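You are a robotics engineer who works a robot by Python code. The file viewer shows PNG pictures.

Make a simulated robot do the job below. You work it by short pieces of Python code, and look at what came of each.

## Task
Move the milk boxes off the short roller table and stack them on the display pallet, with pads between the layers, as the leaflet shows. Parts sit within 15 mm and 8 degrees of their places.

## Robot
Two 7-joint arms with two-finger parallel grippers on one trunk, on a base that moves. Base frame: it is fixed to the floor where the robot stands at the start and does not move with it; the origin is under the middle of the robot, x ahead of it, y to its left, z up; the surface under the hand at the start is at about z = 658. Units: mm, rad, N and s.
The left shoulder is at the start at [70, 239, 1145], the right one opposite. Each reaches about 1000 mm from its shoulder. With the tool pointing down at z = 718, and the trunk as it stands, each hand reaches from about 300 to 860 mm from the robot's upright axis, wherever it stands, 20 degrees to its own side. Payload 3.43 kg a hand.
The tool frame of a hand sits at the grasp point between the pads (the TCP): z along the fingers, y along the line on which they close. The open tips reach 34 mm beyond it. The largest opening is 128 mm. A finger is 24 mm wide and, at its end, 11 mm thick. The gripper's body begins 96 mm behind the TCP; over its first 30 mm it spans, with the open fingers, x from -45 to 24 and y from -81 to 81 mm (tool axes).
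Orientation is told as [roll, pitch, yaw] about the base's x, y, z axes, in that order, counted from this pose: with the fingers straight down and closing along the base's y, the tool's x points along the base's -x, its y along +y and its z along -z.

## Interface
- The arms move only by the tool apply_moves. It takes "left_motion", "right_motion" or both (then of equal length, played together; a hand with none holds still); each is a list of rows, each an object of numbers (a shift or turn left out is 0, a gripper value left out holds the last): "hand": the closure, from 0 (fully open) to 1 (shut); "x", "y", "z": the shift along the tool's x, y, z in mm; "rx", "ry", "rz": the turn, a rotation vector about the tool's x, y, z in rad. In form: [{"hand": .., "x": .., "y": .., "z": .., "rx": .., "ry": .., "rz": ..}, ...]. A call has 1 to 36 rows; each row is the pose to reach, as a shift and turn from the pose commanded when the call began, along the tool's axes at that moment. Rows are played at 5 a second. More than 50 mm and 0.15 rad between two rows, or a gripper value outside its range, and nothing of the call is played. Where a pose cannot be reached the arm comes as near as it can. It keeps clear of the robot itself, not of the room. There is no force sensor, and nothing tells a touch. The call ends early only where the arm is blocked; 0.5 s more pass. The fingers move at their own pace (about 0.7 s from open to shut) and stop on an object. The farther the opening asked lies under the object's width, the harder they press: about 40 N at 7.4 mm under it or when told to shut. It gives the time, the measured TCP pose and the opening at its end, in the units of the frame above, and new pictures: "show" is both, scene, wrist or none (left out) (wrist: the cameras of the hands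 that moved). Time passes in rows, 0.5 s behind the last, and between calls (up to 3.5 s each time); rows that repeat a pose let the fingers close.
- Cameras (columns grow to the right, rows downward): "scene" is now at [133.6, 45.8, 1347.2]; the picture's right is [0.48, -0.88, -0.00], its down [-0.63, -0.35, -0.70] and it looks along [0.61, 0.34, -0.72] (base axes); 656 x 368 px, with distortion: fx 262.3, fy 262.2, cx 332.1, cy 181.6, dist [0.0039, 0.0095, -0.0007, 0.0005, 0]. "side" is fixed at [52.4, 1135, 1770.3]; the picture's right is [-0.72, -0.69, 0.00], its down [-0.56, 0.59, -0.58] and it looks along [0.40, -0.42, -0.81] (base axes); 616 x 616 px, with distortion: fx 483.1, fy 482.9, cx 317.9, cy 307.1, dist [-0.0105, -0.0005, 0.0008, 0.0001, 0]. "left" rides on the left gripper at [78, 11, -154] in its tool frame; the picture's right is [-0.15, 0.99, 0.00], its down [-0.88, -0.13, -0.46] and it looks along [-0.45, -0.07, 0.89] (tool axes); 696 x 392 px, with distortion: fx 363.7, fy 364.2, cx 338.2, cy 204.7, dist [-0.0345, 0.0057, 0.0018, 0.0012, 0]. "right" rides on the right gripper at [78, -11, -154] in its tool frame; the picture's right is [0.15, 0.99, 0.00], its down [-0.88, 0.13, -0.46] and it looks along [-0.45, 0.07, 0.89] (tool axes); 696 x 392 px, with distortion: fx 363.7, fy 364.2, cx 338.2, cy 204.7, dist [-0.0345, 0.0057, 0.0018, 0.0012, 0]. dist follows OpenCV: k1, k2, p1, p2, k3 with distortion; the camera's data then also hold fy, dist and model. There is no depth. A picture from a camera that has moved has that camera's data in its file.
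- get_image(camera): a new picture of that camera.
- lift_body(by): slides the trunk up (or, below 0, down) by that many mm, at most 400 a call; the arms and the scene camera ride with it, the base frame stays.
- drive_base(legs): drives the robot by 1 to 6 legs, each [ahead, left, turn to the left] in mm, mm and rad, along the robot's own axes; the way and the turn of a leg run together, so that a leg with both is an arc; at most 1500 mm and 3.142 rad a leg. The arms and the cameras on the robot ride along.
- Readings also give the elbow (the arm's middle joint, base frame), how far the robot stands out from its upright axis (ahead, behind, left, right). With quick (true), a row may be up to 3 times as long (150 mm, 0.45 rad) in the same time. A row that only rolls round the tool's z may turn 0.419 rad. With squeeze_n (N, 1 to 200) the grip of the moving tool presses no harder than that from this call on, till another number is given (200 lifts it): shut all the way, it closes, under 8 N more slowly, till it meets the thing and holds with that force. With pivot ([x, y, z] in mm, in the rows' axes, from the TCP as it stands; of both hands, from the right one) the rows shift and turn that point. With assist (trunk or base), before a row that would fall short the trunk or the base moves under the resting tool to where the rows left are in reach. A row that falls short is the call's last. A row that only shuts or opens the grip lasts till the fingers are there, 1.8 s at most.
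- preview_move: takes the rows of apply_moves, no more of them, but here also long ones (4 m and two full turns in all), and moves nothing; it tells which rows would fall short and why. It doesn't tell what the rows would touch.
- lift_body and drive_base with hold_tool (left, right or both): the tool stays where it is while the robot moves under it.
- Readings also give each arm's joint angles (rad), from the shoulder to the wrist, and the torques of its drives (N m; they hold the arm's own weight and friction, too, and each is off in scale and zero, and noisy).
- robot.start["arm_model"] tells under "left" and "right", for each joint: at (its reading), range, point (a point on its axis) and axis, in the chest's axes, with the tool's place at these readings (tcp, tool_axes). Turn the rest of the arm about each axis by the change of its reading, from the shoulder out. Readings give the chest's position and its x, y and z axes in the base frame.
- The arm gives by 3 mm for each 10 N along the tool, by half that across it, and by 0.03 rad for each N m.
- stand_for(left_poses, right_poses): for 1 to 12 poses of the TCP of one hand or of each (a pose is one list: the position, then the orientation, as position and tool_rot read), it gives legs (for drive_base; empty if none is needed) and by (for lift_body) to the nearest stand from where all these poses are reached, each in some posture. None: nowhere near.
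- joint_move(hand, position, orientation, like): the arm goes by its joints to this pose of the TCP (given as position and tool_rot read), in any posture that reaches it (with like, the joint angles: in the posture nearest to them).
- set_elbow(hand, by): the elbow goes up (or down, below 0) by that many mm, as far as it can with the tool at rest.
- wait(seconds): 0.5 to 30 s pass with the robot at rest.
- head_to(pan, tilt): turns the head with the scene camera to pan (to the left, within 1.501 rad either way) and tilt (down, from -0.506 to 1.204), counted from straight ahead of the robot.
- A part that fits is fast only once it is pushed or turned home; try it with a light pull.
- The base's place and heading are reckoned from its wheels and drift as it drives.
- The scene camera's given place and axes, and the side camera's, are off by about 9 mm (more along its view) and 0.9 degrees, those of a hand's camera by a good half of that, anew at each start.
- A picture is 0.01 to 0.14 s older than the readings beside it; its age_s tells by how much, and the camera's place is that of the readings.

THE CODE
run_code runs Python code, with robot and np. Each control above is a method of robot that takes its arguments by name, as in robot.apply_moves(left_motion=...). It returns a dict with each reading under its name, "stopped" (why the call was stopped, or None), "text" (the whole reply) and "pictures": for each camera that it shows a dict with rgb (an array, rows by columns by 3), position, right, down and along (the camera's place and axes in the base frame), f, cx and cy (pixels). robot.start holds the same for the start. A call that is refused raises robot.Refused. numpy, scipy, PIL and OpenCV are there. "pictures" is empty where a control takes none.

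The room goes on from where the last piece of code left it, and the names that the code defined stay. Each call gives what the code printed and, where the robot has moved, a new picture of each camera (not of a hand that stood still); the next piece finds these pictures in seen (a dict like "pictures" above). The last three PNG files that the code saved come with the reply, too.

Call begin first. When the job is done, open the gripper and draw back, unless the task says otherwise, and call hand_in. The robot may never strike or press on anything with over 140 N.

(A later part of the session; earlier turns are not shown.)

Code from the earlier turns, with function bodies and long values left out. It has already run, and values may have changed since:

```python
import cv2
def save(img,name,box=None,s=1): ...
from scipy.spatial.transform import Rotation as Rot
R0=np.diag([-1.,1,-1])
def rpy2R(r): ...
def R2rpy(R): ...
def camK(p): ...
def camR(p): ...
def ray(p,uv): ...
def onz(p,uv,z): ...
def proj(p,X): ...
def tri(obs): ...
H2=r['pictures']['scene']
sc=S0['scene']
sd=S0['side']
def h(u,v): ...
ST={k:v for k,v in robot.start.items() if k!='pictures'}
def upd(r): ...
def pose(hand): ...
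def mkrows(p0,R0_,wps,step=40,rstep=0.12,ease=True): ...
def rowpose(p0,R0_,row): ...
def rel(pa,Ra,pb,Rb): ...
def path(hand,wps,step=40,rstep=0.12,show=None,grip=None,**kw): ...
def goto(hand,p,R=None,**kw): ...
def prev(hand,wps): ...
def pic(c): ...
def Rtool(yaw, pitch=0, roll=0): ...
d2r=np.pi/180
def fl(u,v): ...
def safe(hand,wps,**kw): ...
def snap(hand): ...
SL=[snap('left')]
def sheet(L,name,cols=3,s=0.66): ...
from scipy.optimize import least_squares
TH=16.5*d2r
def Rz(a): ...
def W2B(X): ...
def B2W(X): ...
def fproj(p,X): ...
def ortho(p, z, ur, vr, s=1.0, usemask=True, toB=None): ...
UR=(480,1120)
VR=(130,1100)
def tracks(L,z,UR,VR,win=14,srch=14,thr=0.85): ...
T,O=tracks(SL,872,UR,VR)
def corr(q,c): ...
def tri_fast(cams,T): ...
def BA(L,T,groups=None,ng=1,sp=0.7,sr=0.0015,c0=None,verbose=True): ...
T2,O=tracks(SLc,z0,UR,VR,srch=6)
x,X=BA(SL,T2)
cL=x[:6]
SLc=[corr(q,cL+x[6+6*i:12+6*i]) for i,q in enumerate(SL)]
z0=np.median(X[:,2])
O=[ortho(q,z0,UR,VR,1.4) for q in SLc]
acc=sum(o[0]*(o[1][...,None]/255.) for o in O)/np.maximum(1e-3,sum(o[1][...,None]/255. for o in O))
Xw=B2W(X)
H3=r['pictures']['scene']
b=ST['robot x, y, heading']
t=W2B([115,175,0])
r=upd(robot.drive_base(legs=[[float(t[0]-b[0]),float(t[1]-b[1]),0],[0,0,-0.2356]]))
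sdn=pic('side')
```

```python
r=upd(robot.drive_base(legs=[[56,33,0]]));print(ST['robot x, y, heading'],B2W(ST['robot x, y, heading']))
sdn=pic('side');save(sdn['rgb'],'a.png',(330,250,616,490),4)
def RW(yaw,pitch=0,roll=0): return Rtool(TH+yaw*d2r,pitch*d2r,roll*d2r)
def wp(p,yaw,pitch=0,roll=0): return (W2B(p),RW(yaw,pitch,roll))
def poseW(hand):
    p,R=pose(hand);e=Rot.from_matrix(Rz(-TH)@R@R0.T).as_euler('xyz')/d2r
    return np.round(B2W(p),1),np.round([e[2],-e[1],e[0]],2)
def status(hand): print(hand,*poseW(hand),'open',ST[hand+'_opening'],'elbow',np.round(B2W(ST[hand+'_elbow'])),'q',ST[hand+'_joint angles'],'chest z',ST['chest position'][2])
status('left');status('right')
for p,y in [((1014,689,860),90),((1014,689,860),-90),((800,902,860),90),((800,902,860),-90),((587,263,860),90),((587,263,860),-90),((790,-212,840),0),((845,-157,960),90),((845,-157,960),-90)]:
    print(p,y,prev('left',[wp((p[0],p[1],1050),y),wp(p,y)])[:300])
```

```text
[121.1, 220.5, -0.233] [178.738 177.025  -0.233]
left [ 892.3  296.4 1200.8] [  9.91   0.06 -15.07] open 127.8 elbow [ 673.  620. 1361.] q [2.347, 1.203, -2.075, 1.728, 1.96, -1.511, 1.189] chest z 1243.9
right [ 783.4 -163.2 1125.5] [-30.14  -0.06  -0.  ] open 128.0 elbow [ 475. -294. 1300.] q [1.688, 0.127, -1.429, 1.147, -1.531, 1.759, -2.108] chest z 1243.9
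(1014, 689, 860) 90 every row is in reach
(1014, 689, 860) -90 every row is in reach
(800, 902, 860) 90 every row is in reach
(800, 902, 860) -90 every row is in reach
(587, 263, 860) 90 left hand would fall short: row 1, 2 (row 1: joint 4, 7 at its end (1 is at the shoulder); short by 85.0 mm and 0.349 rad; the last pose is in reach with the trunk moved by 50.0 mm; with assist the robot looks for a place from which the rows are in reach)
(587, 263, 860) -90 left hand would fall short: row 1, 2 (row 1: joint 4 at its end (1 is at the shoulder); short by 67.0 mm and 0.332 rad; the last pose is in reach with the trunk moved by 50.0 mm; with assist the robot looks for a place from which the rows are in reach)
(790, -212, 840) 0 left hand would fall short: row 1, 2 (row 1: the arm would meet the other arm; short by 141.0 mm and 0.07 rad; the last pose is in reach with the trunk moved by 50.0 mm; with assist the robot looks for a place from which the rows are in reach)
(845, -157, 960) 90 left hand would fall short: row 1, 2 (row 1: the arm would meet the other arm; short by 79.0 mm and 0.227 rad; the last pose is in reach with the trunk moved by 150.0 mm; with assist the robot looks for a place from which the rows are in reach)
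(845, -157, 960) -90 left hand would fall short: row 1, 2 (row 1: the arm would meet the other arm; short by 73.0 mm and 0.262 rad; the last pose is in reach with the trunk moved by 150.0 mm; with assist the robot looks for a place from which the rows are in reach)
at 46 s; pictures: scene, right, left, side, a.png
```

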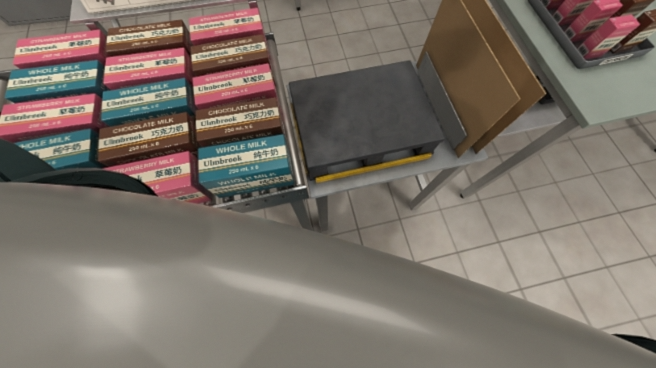

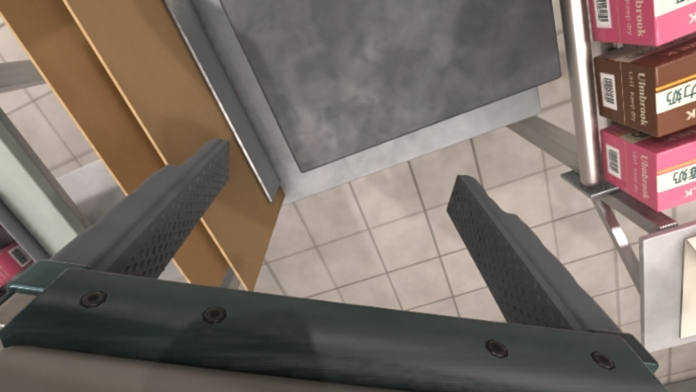

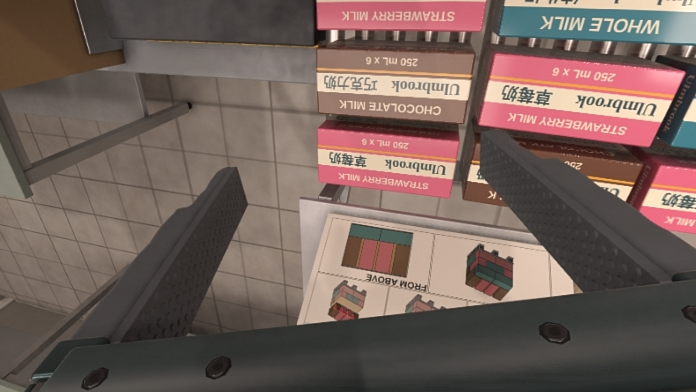

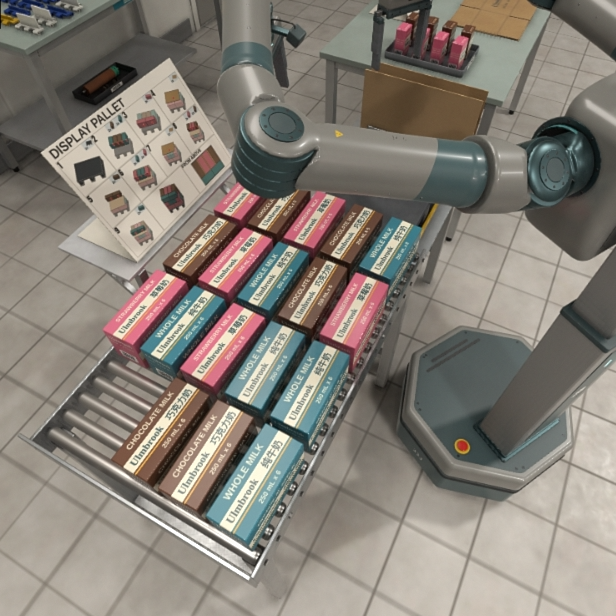

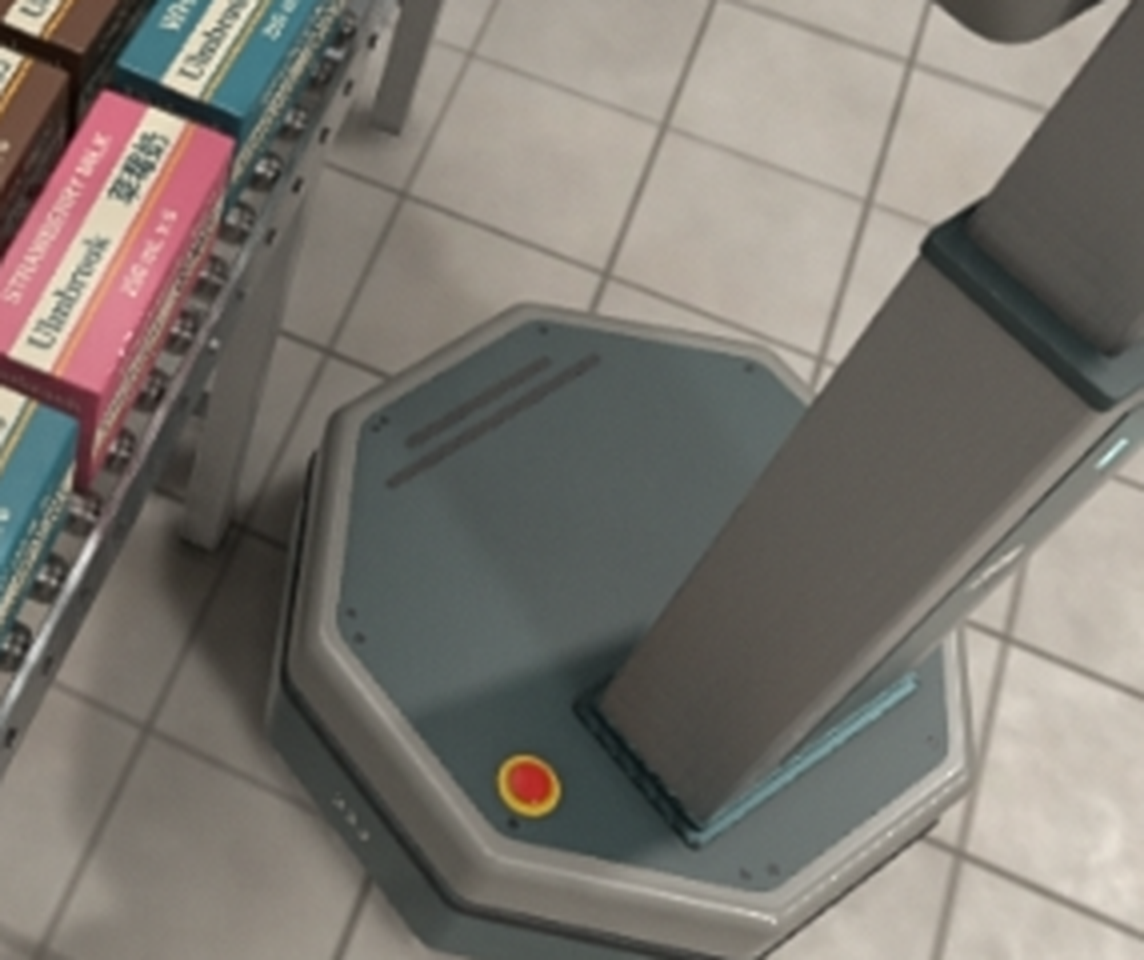

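```python
def survey(hand,views,L):
    for p,y,pt,ro in views:
        w=[wp(p,y,pt,ro)]
        t=prev(hand,w)
        if 'every row' not in t: print(p,t[:150]);continue
        path(hand,w); upd(robot.wait(seconds=0.5))
        L.append(snap(hand)); status(hand)
    return L
SL2=survey('left',[((780,280,1100),0,-10,0),((800,400,1080),-60,-10,0),((930,480,1060),-30,-10,0),((900,650,1060),-80,-10,0),((720,600,1100),-90,-10,0),((700,800,1080),-30,-10,0),((700,880,1060),30,-10,0),((720,800,1080),80,-10,0)],[])
sheet(SL2,'a.png')
```

```text
left [ 779.9  279.7 1099. ] [ -0.11 -10.14  -0.11] open 127.8 elbow [ 695.  598. 1352.] q [2.224, 1.152, -2.145, 2.011, 1.977, -1.539, 1.292] chest z 1245.1
left [ 799.9  399.9 1079.7] [-59.82 -10.14   0.11] open 127.8 elbow [ 650.  661. 1304.] q [2.232, 1.37, -2.131, 2.042, 1.737, -1.768, 0.119] chest z 1246.9
left [ 929.9  481.5 1059.5] [-30.02  -9.74  -0.11] open 127.8 elbow [ 676.  640. 1301.] q [2.119, 1.306, -2.154, 1.475, 1.733, -1.7, 0.129] chest z 1247.2
left [ 899.7  650.7 1061. ] [-80.04 -10.03   0.  ] open 127.8 elbow [ 584.  717. 1242.] q [2.199, 1.62, -2.023, 1.517, 1.381, -1.84, -1.004] chest z 1246.6
left [ 719.8  597.6 1100.9] [-90.13 -10.14  -0.23] open 127.8 elbow [ 475.  765. 1227.] q [1.761, 1.901, -1.407, 2.173, 1.587, -2.014, -0.806] chest z 1242.7
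left [ 699.8  802.3 1080.6] [-29.74  -9.97   0.06] open 127.8 elbow [ 392.  771. 1322.] q [1.213, 2.121, -1.29, 1.648, 1.676, -1.681, -0.449] chest z 1245.5
left [ 700.5  879.3 1059.4] [ 29.85 -10.03   0.  ] open 127.8 elbow [ 415.  776. 1314.] q [1.206, 2.058, -1.382, 1.239, 1.817, -1.665, 0.236] chest z 1245.2
left [ 720.   799.  1080.6] [ 79.81 -10.08   0.17] open 127.8 elbow [ 393.  771. 1334.] q [1.155, 2.129, -1.312, 1.477, 1.962, -1.545, 1.278] chest z 1245.2
at 69 s; pictures: scene, left, side, a.png
```

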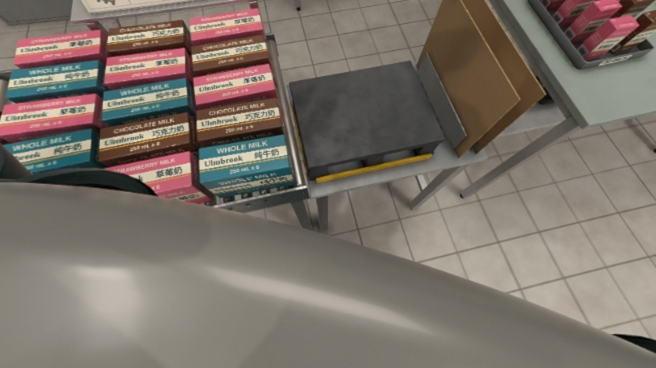

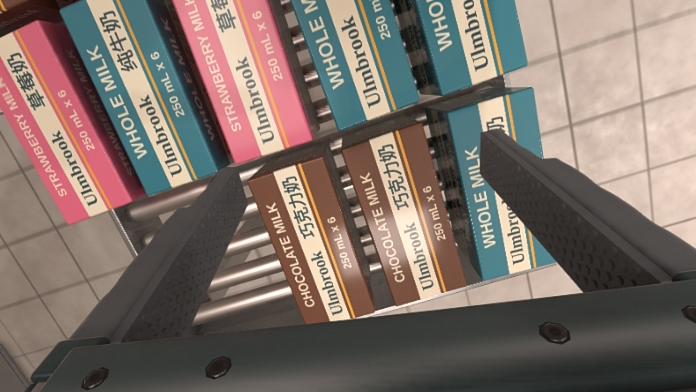

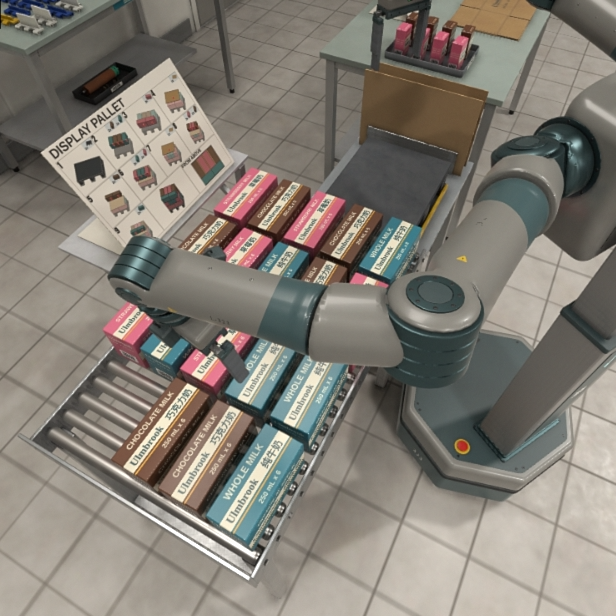

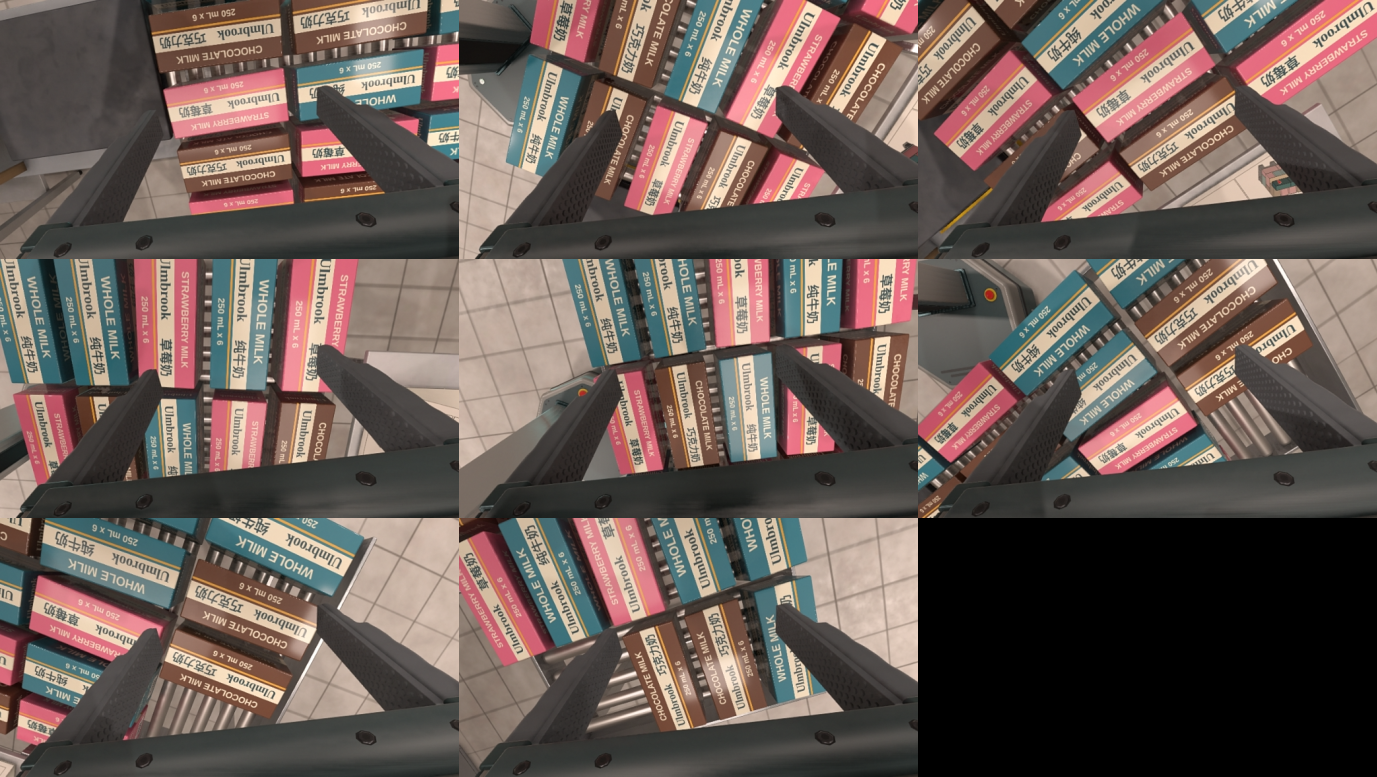

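```python
SR=survey('right',[((700,-150,1100),-10,-10,0),((640,-200,1130),-40,-5,0),((620,-60,1100),-70,-10,0),((600,60,1080),-20,-10,0),((640,200,1060),0,-5,0),((620,260,1080),45,-5,0),((660,200,1060),85,0,0),((650,300,1060),-40,-5,0),((600,300,1100),-80,-5,10),((620,100,1050),30,10,10)],[])
sheet(SR,'a.png')
```

```text
right [ 698.4 -150.2 1099.6] [-10.25  -9.8   -0.06] open 128.0 elbow [ 444. -330. 1303.] q [1.714, 0.239, -1.543, 1.396, -1.319, 1.77, -2.306] chest z 1241.0
right [ 640.7 -199.5 1131.8] [-39.7   -5.16   0.  ] open 128.0 elbow [ 373. -398. 1323.] q [1.773, 0.463, -1.524, 1.646, -1.292, 1.71, -1.763] chest z 1241.0
right [ 620.2  -61.5 1099.2] [-69.9   -9.97  -0.29] open 128.0 elbow [ 415. -361. 1317.] q [1.758, 0.333, -1.557, 1.831, -1.239, 1.497, -0.949] chest z 1239.6
right [ 600.1   59.8 1081.2] [-20.28 -10.03   0.  ] open 128.0 elbow [ 494. -262. 1296.] q [1.7, 0.045, -1.511, 1.801, -1.26, 1.597, -1.545] chest z 1240.9
right [ 640.1  202.1 1061.9] [ 0.29 -4.53 -0.34] open 128.0 elbow [ 542. -118. 1293.] q [1.7, -0.312, -1.534, 1.534, -1.374, 1.593, -1.82] chest z 1240.1
(620, 260, 1080) right hand would fall short: row 1 (row 1: joint 2 at its end (1 is at the shoulder); short by 21.0 mm and 0.262 rad; no clear posture reaches the las
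(660, 200, 1060) right hand would fall short: row 1 (row 1: joint 7 at its end (1 is at the shoulder); short by 4.0 mm and 0.279 rad; another posture of the arm reache
(650, 300, 1060) right hand would fall short: row 1 (row 1: joint 2 at its end (1 is at the shoulder); short by 52.0 mm and 0.349 rad; no clear posture reaches the las
right [ 600.7  297.7 1098.5] [-80.38  -5.73   9.97] open 128.0 elbow [ 525.  -70. 1375.] q [1.927, -0.403, -1.55, 1.705, -1.422, 1.285, -0.133] chest z 1240.0
right [ 620.5  100.7 1050. ] [30.31 10.03  9.74] open 128.0 elbow [ 488. -273. 1284.] q [1.676, 0.073, -1.566, 1.925, -1.475, 1.302, -2.358] chest z 1240.2
at 91 s; pictures: scene, right, side, a.png
```

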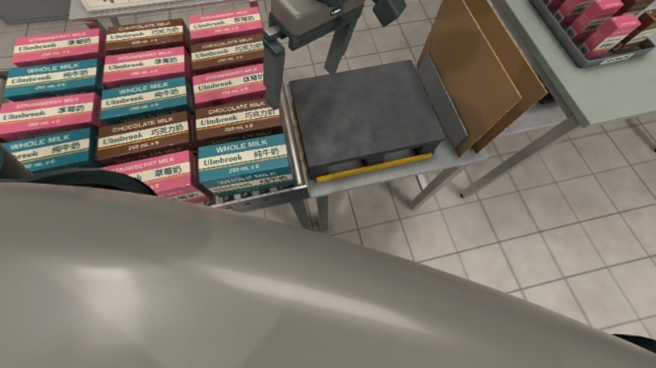

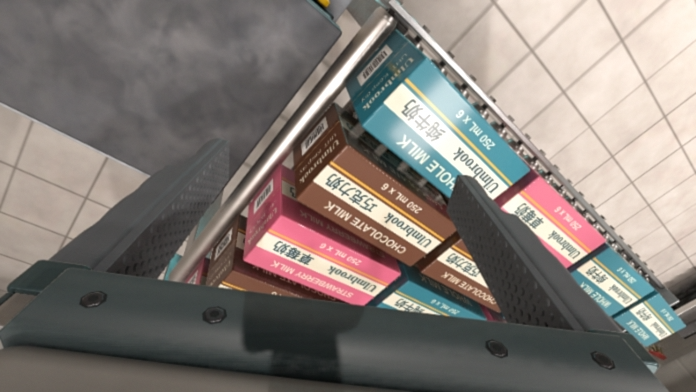

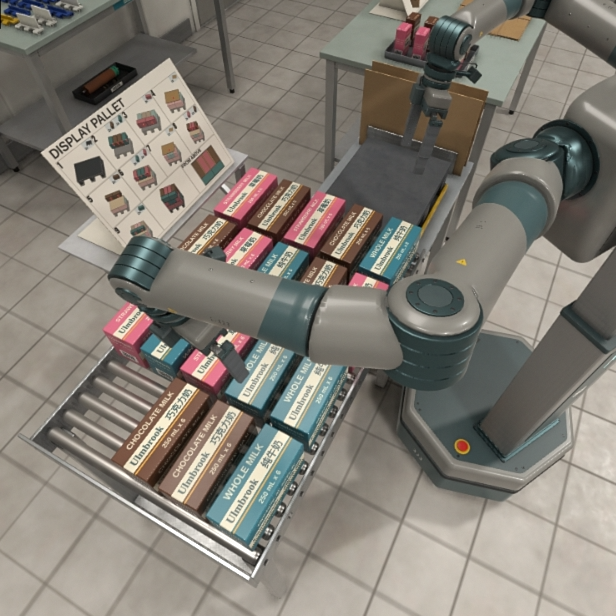

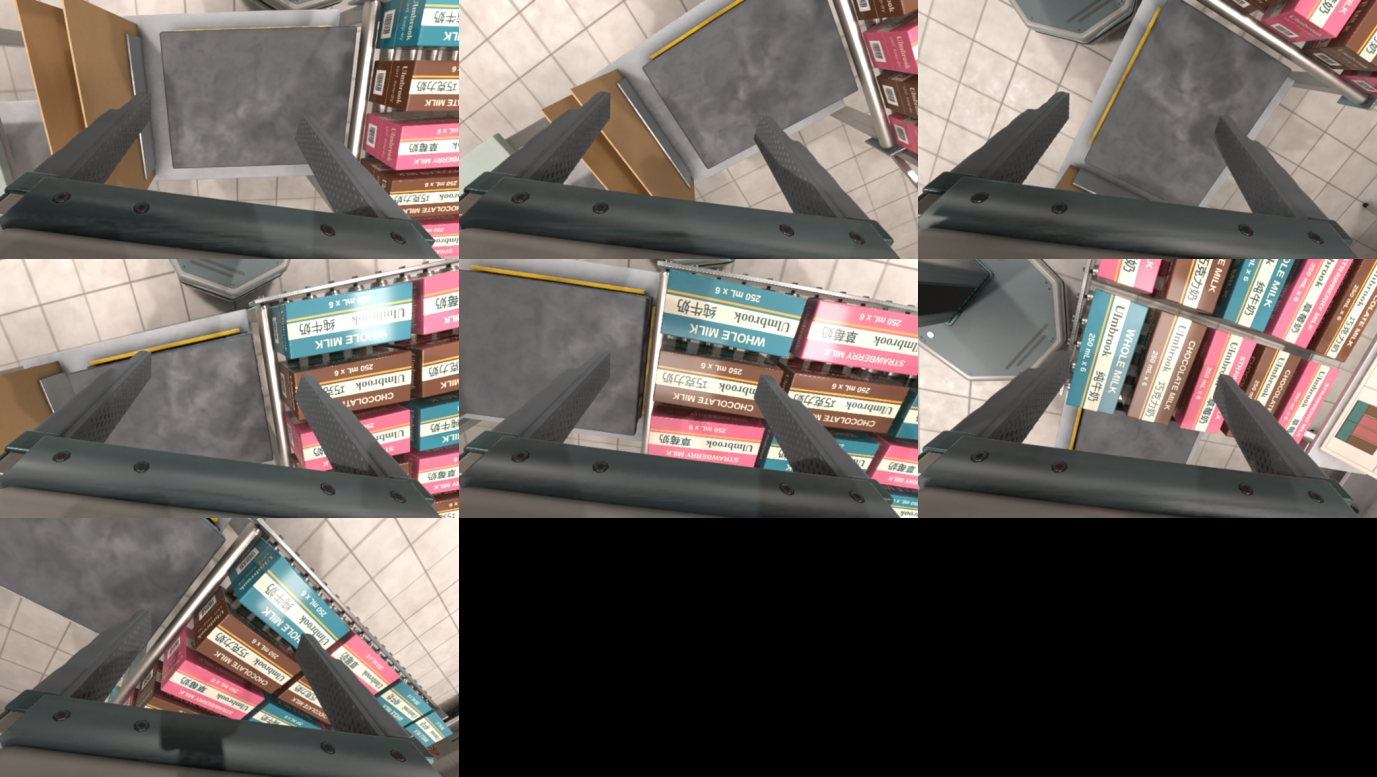

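```python
safe('right',[wp((560,-50,1150),-10,0),wp((380,-420,1150),-20,10)]);status('right')
safe('left',[wp((760,600,1100),20,0),wp((780,250,1100),-10,0)])
SL3=survey('left',[((740,100,1060),-90,-5,0),((720,-50,1060),-90,0,0),((700,-60,1080),-30,-5,0),((680,-40,1060),10,-5,0),((700,-150,1130),-70,0,0),((840,0,1100),-120,0,0)],[])
sheet(SL3,'a.png')
```

```text
right [ 379.2 -420.2 1152.3] [-20.28   9.68  -0.17] open 128.0 elbow [  24. -481. 1289.] q [1.92, 1.325, -1.541, 2.136, -1.405, 1.698, -2.485] chest z 1244.0
left [ 742.6  100.6 1059.8] [-89.78  -5.21   0.  ] open 127.8 elbow [ 783.  415. 1251.] q [1.581, 0.745, -1.424, 2.012, 1.662, -1.792, 0.234] chest z 1242.0
left [ 719.8  -49.3 1059.4] [-89.84  -0.4   -0.11] open 127.8 elbow [ 783.  285. 1261.] q [1.611, 0.436, -1.473, 1.766, 1.628, -1.681, 0.291] chest z 1240.4
left [ 700.2  -61.3 1082.2] [-30.14  -4.58  -0.4 ] open 127.8 elbow [ 775.  265. 1285.] q [1.682, 0.394, -1.503, 1.714, 1.765, -1.676, 1.335] chest z 1235.5
left [ 678.9  -38.1 1059.4] [ 9.91 -4.93  0.11] open 127.8 elbow [ 784.  296. 1276.] q [1.667, 0.464, -1.531, 1.857, 1.749, -1.583, 2.098] chest z 1235.5
left [ 700.3 -150.1 1130.5] [-69.84  -0.29  -0.11] open 127.8 elbow [ 747.  183. 1308.] q [1.728, 0.187, -1.447, 1.454, 1.71, -1.74, 0.595] chest z 1236.3
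left [ 842.6    0.3 1098.9] [-119.86    0.29    0.06] open 127.8 elbow [ 786.  332. 1275.] q [1.667, 0.552, -1.442, 1.522, 1.642, -1.745, -0.586] chest z 1234.6
at 121 s; pictures: scene, right, left, side, a.png
```

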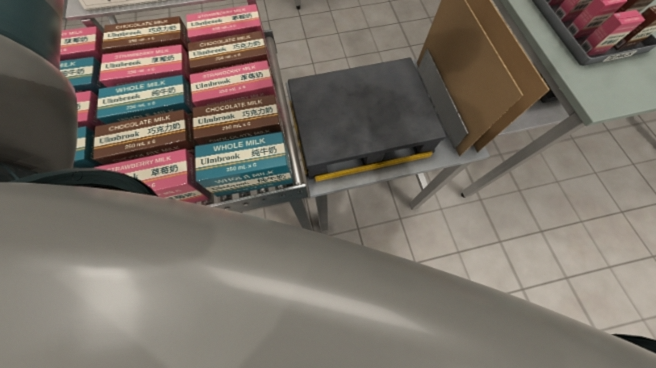

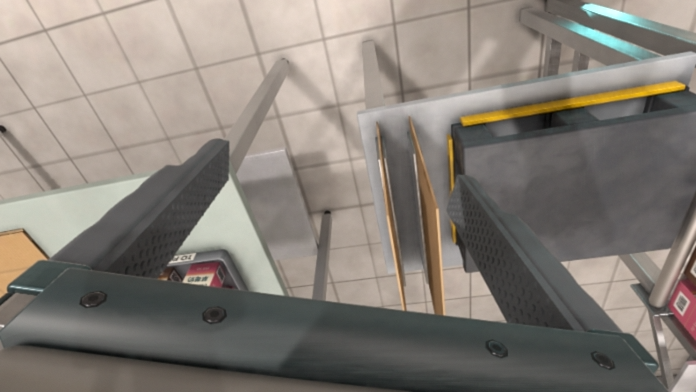

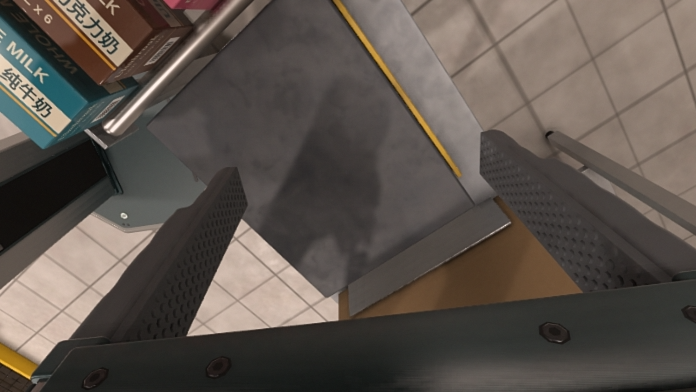

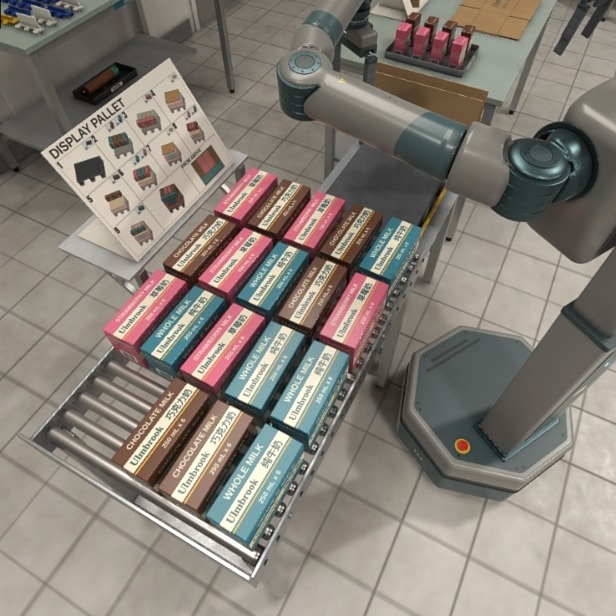

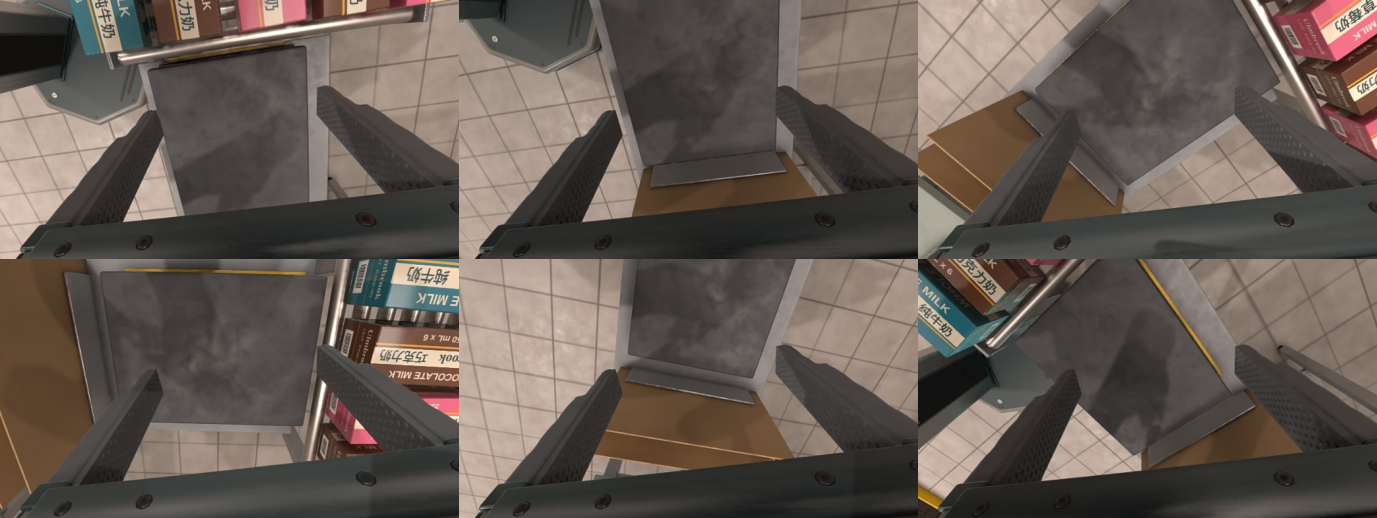

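```python
ALL=SL2+SL3+SR; grp=[0]*(len(SL2)+len(SL3))+[1]*len(SR)
pre=[corr(q,cL) if q['hand']=='left' else q for q in ALL]
T,O=tracks(pre,869.7,UR,VR,srch=16,thr=0.8)
print(len(T),np.bincount([j for t in T for j,_ in t]))
x,X=BA(ALL,T,grp,2)
print(np.percentile(X[:,2],[10,50,90]))
cL2,cR=x[:6],x[6:12]
```

```text
284 [101 125  94  94  93  81  60  63  10   0   5  20   0  17  30   0   2  72 110 129  86]
med err 0.048180053488639935 inl 0.9815436241610739
mount [[-9.847  2.124  3.985 -9.589 -1.767 -1.223]
 [-1.252  2.538 -7.278  6.382 -6.452 -7.83 ]]
sd [[0.375 0.719 1.79  0.972 0.777 0.826]
 [0.529 0.929 1.712 1.213 1.102 1.006]]
[[ 0.892 -1.115  0.574  1.661 -0.117  1.078]
 [ 0.509 -0.051  0.213  0.016  0.02  -0.385]
 [-0.319  0.227 -0.436  0.356 -0.49   0.251]
 [-0.294 -0.47  -0.087  0.761  1.489  0.473]
 [ 0.312  0.344 -0.162 -1.68   0.246 -0.37 ]
 [-0.634 -0.159 -0.13   0.284  0.141 -0.055]
 [ 0.064  0.082 -0.605  0.347 -0.512 -0.093]
 [-1.001  0.857  0.145 -0.905 -1.052 -0.776]
 [ 0.56   0.238  0.488 -0.648  1.112  0.346]
 [-0.    -0.     0.    -0.     0.     0.   ]
 [-0.31  -0.164  0.173  0.149 -0.705 -0.344]
 [ 0.346  0.299  0.14  -0.736  0.679 -0.034]
 [-0.     0.    -0.    -0.    -0.     0.   ]
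 [-0.26  -0.059 -0.258  0.246 -0.839 -0.11 ]
 [ 0.123 -0.137 -0.165  0.831  0.051  0.535]
 [ 0.    -0.     0.    -0.     0.     0.   ]
 [ 0.274  0.167 -0.126 -0.181  0.632  0.429]
 [-0.231  0.47  -0.431 -0.773  0.918 -0.558]
 [-0.167 -0.686 -0.216  0.99  -1.511  0.041]
 [-0.253  0.639  0.581 -1.408 -1.006 -0.349]
 [ 0.238 -0.418  0.258  0.642  0.815 -0.221]]
[873.015 873.549 873.776]
at 121 s; pictures: none, as the robot has not moved
```

```python
n0=len(ALL)
TT=T+[[(j+n0,uv) for j,uv in t] for t in T2]
x,X=BA(ALL+SL,TT,grp+[0]*len(SL),2,verbose=False)
cL,cR=x[:6].copy(),x[6:12].copy();print(cL,cR,np.median(X[:len(T),2]),np.median(X[len(T):,2]))
ZB=float(np.median(X[:,2]))
MC={'left':cL,'right':cR}
ALLc=[corr(q,MC[q['hand']]+x[12+6*i:18+6*i]) for i,q in enumerate(ALL)]
def csnap(hand): return corr(snap(hand),MC[hand])
def mosaic(L,z,UR,VR,s=1.0):
    O=[ortho(q,z,UR,VR,s) for q in L]
    return (sum(o[0]*(o[1][...,None]/255.) for o in O)/np.maximum(1e-3,sum(o[1][...,None]/255. for o in O))).astype(np.uint8)
MB=mosaic(ALLc[:8],ZB,UR,VR,1.0);save(MB,'a.png',s=1.3)
# pallet height by photo-consistency of its mottle
PV=[ALLc[i] for i in (8,9,10,11,12,14,15,16,17,20)]
for z in range(722,750,2):
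    O=[ortho(q,z,(630,860),(-220,90),0.5) for q in PV];G=[]
    for o in O:
        g=cv2.cvtColor(o[0],cv2.COLOR_RGB2GRAY).astype(np.float32);g=cv2.GaussianBlur(g,(0,0),1)-cv2.GaussianBlur(g,(0,0),4);G.append((np.clip(g,-3,3),cv2.erode(o[1],np.ones((17,17),np.uint8))>0))
    c=[np.corrcoef(a[0][a[1]&b[1]],b[0][a[1]&b[1]])[0,1] for i,a in enumerate(G) for b in G[:i] if (a[1]&b[1]).sum()>2000]
    print(z,round(np.mean(c),3),end='; ')
```

```text
[-10.201   1.859   5.659  -0.009  -0.002  -0.001] [-1.423  1.769 -5.759  0.006 -0.007 -0.007] 871.9481745177457 870.3109393635889
722 0.209; 724 0.231; 726 0.256; 728 0.282; 730 0.312; 732 0.343; 734 0.377; 736 0.414; 738 0.452; 740 0.493; 742 0.534; 744 0.576; 746 0.619; 748 0.659;
at 121 s; pictures: a.png
```

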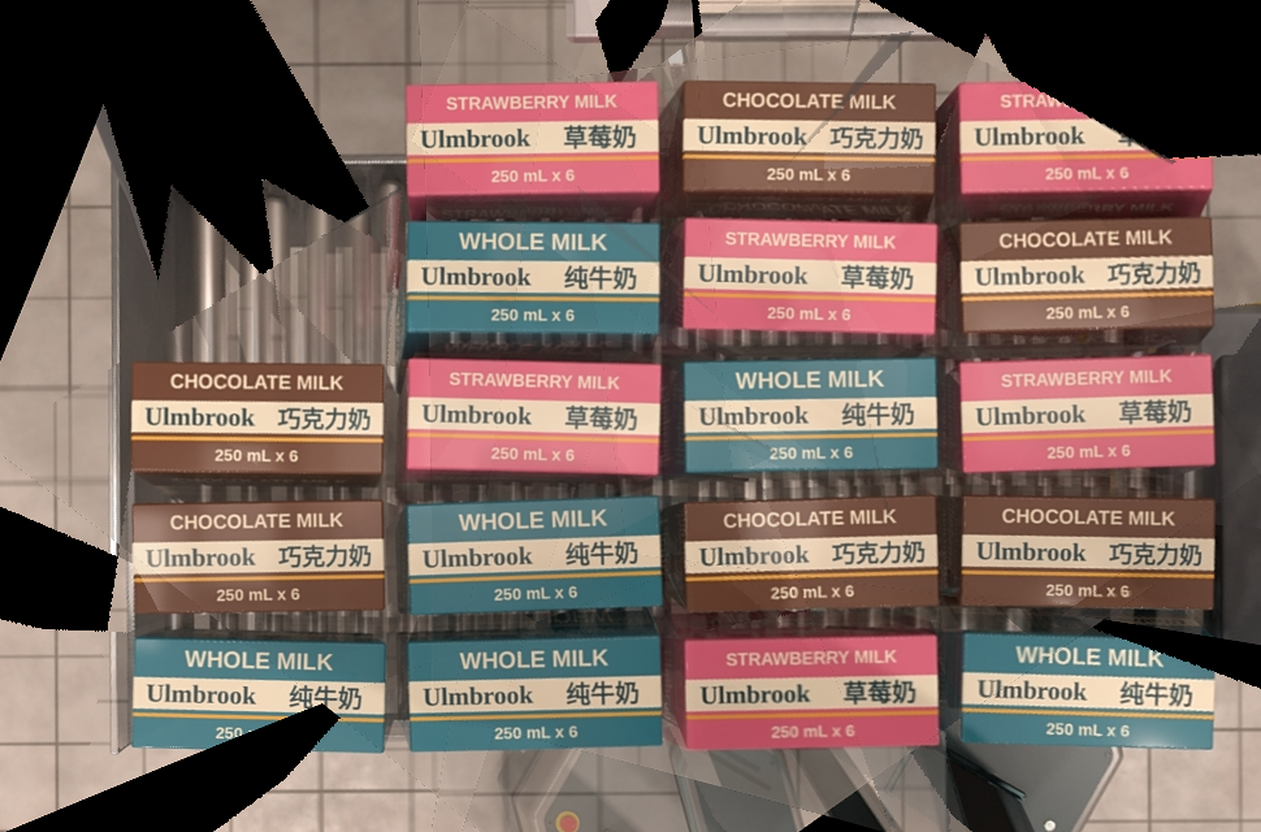

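```python
def zscan(PV,zs,ur,vr):
    out=[]
    for z in zs:
        O=[ortho(q,z,ur,vr,0.5) for q in PV];G=[]
        for o in O:
            g=cv2.cvtColor(o[0],cv2.COLOR_RGB2GRAY).astype(np.float32);g=cv2.GaussianBlur(g,(0,0),1)-cv2.GaussianBlur(g,(0,0),4);G.append((np.clip(g,-3,3),cv2.erode(o[1],np.ones((17,17),np.uint8))>0))
        c=[np.corrcoef(a[0][a[1]&b[1]],b[0][a[1]&b[1]])[0,1] for i,a in enumerate(G) for b in G[:i] if (a[1]&b[1]).sum()>2000]
        out.append(np.mean(c))
    return np.array(out)
zs=np.arange(746,774,1.);c=zscan(PV,zs,(630,860),(-220,90));print(np.c_[zs,c].T);ZP=zs[c.argmax()]
def grid(img,ur,vr,s,st=50):
    img=np.ascontiguousarray(img.copy())
    for u in range(int(np.ceil(ur[0]/st))*st,int(ur[1]),st):
        y=int(round((ur[1]-u)*s));cv2.line(img,(0,y),(10,y),(255,255,0),1);cv2.putText(img,str(u),(12,y+4),0,0.4,(255,255,0),1)
    for v in range(int(np.ceil(vr[0]/st))*st,int(vr[1]),st):
        x=int(round((vr[1]-v)*s));cv2.line(img,(x,0),(x,10),(255,255,0),1);cv2.putText(img,str(v),(x-12,22),0,0.4,(255,255,0),1)
    return img
ur,vr=(520,960),(-330,200)
MP=mosaic(PV,ZP,ur,vr,2);save(grid(MP,ur,vr,2),'a.png')
save(ALLc[14]['rgb'],'b.png',s=2);save(ALLc[11]['rgb'],'c.png',s=2)
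```

```text
[[746.    747.    748.    749.    750.    751.    752.    753.    754.    755.    756.    757.    758.    759.    760.    761.    762.    763.
  764.    765.    766.    767.    768.    769.    770.    771.    772.    773.   ]
 [  0.619   0.64    0.659   0.678   0.697   0.713   0.729   0.743   0.755   0.765   0.773   0.778   0.78    0.777   0.774   0.769   0.761   0.752
    0.74    0.725   0.709   0.692   0.674   0.655   0.635   0.615   0.594   0.572]]
at 121 s; pictures: a.png, b.png, c.png
```

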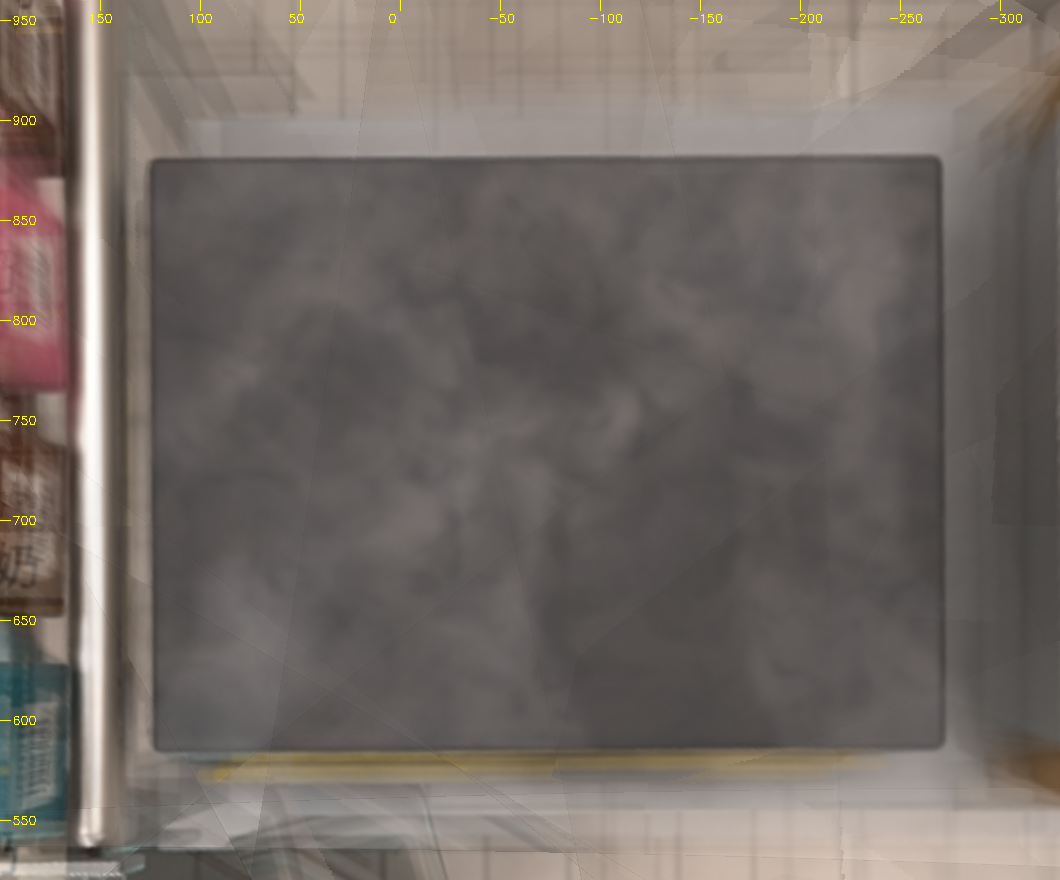

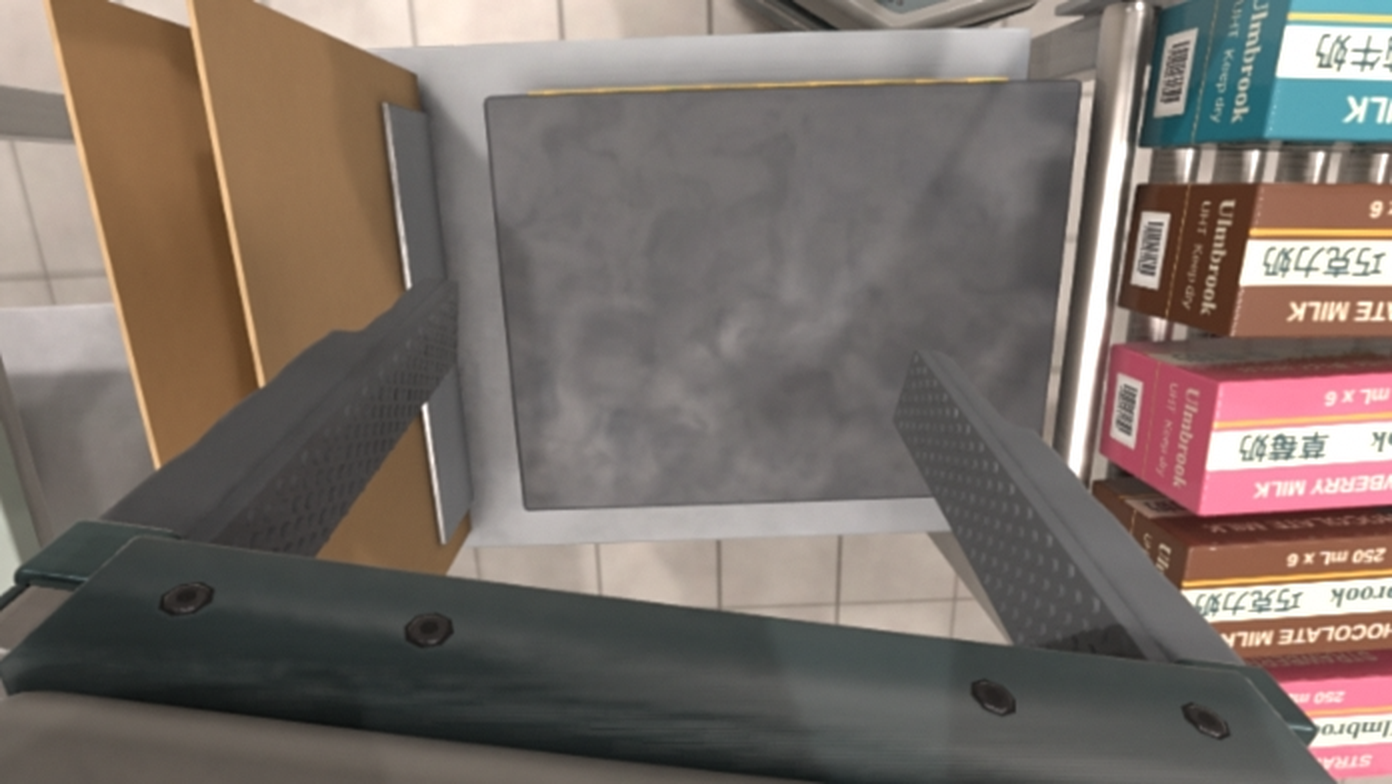

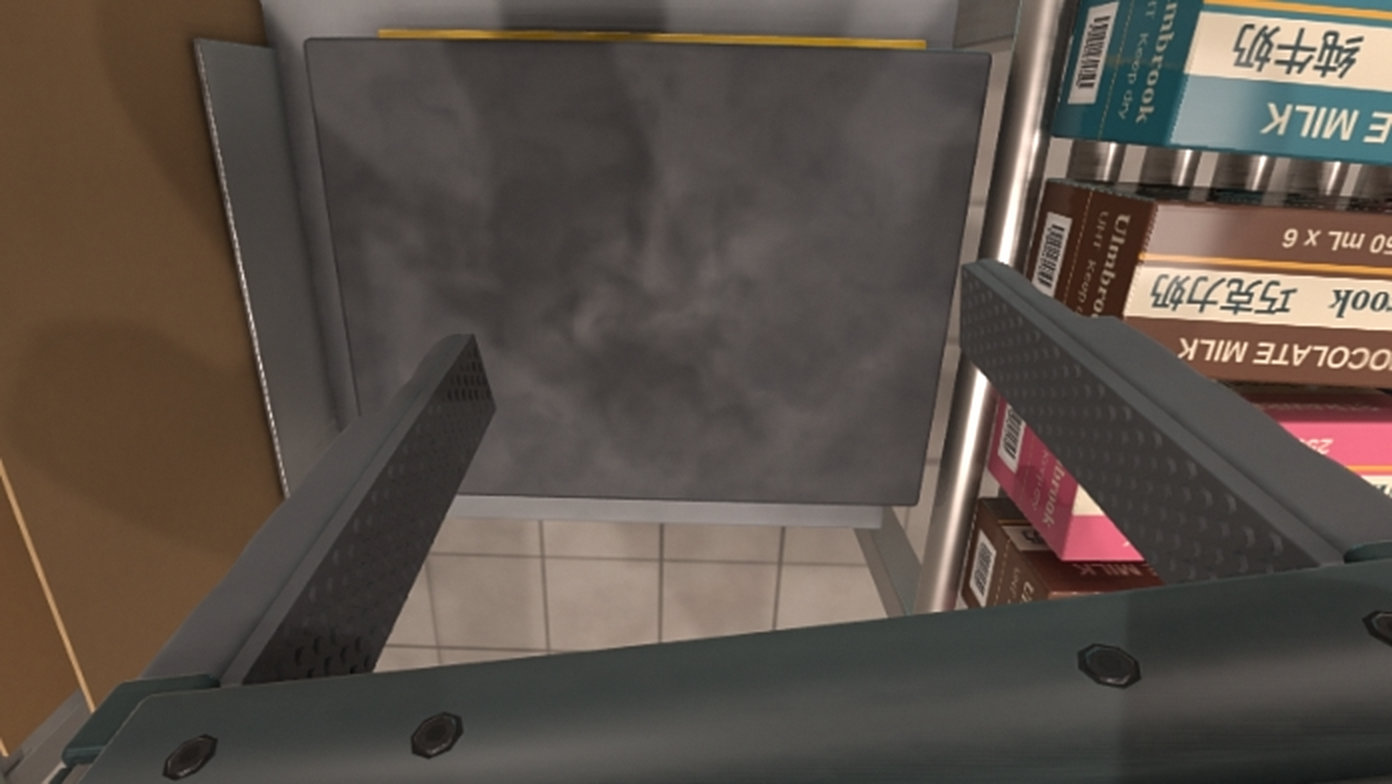

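```python
def onplaneW(p,uv,axis,val):
    d=B2W(ray(p,uv));o=B2W(p['position']);t=(val-o[axis])/d[:,axis];return o+d*t[:,None]
def h2(u,v): return (u/2-0.25,v/2-0.25)
q=ALLc[14]
for top,bot in [((1218,378),(1111,347)),((1201,514),(1102,451)),((1255,184),(1139,183)),((1231,335),(1119,306))]:
    a=onplaneW(q,h2(*top),2,ZB+0.5)[0];b=onplaneW(q,h2(*bot),1,a[1])[0];print(a,b,a[2]-b[2])
q=ALLc[11]
a=onplaneW(q,h2(1156,203),2,ZB+0.5)[0];b=onplaneW(q,h2(1047,180),1,a[1])[0];print(a,b,a[2]-b[2])
RP=csnap('right')
save(RP['rgb'],'a.png',(330,90,500,330),4);save(ALLc[15]['rgb'],'b.png',s=2);save(ALLc[12]['rgb'],'c.png',s=2)
```

```text
[759.878 162.785 872.251] [764.501 162.785 766.086] 106.16468616107136
[846.33  168.825 872.251] [845.009 168.825 764.261] 107.98964336211384
[651.795 163.352 872.251] [651.148 163.352 770.519] 101.73182127200766
[734.613 165.666 872.251] [735.267 165.666 763.944] 108.30719071679323
[652.501 167.098 872.251] [652.622 167.098 761.86 ] 110.39081338280857
at 121 s; pictures: a.png, b.png, c.png
```

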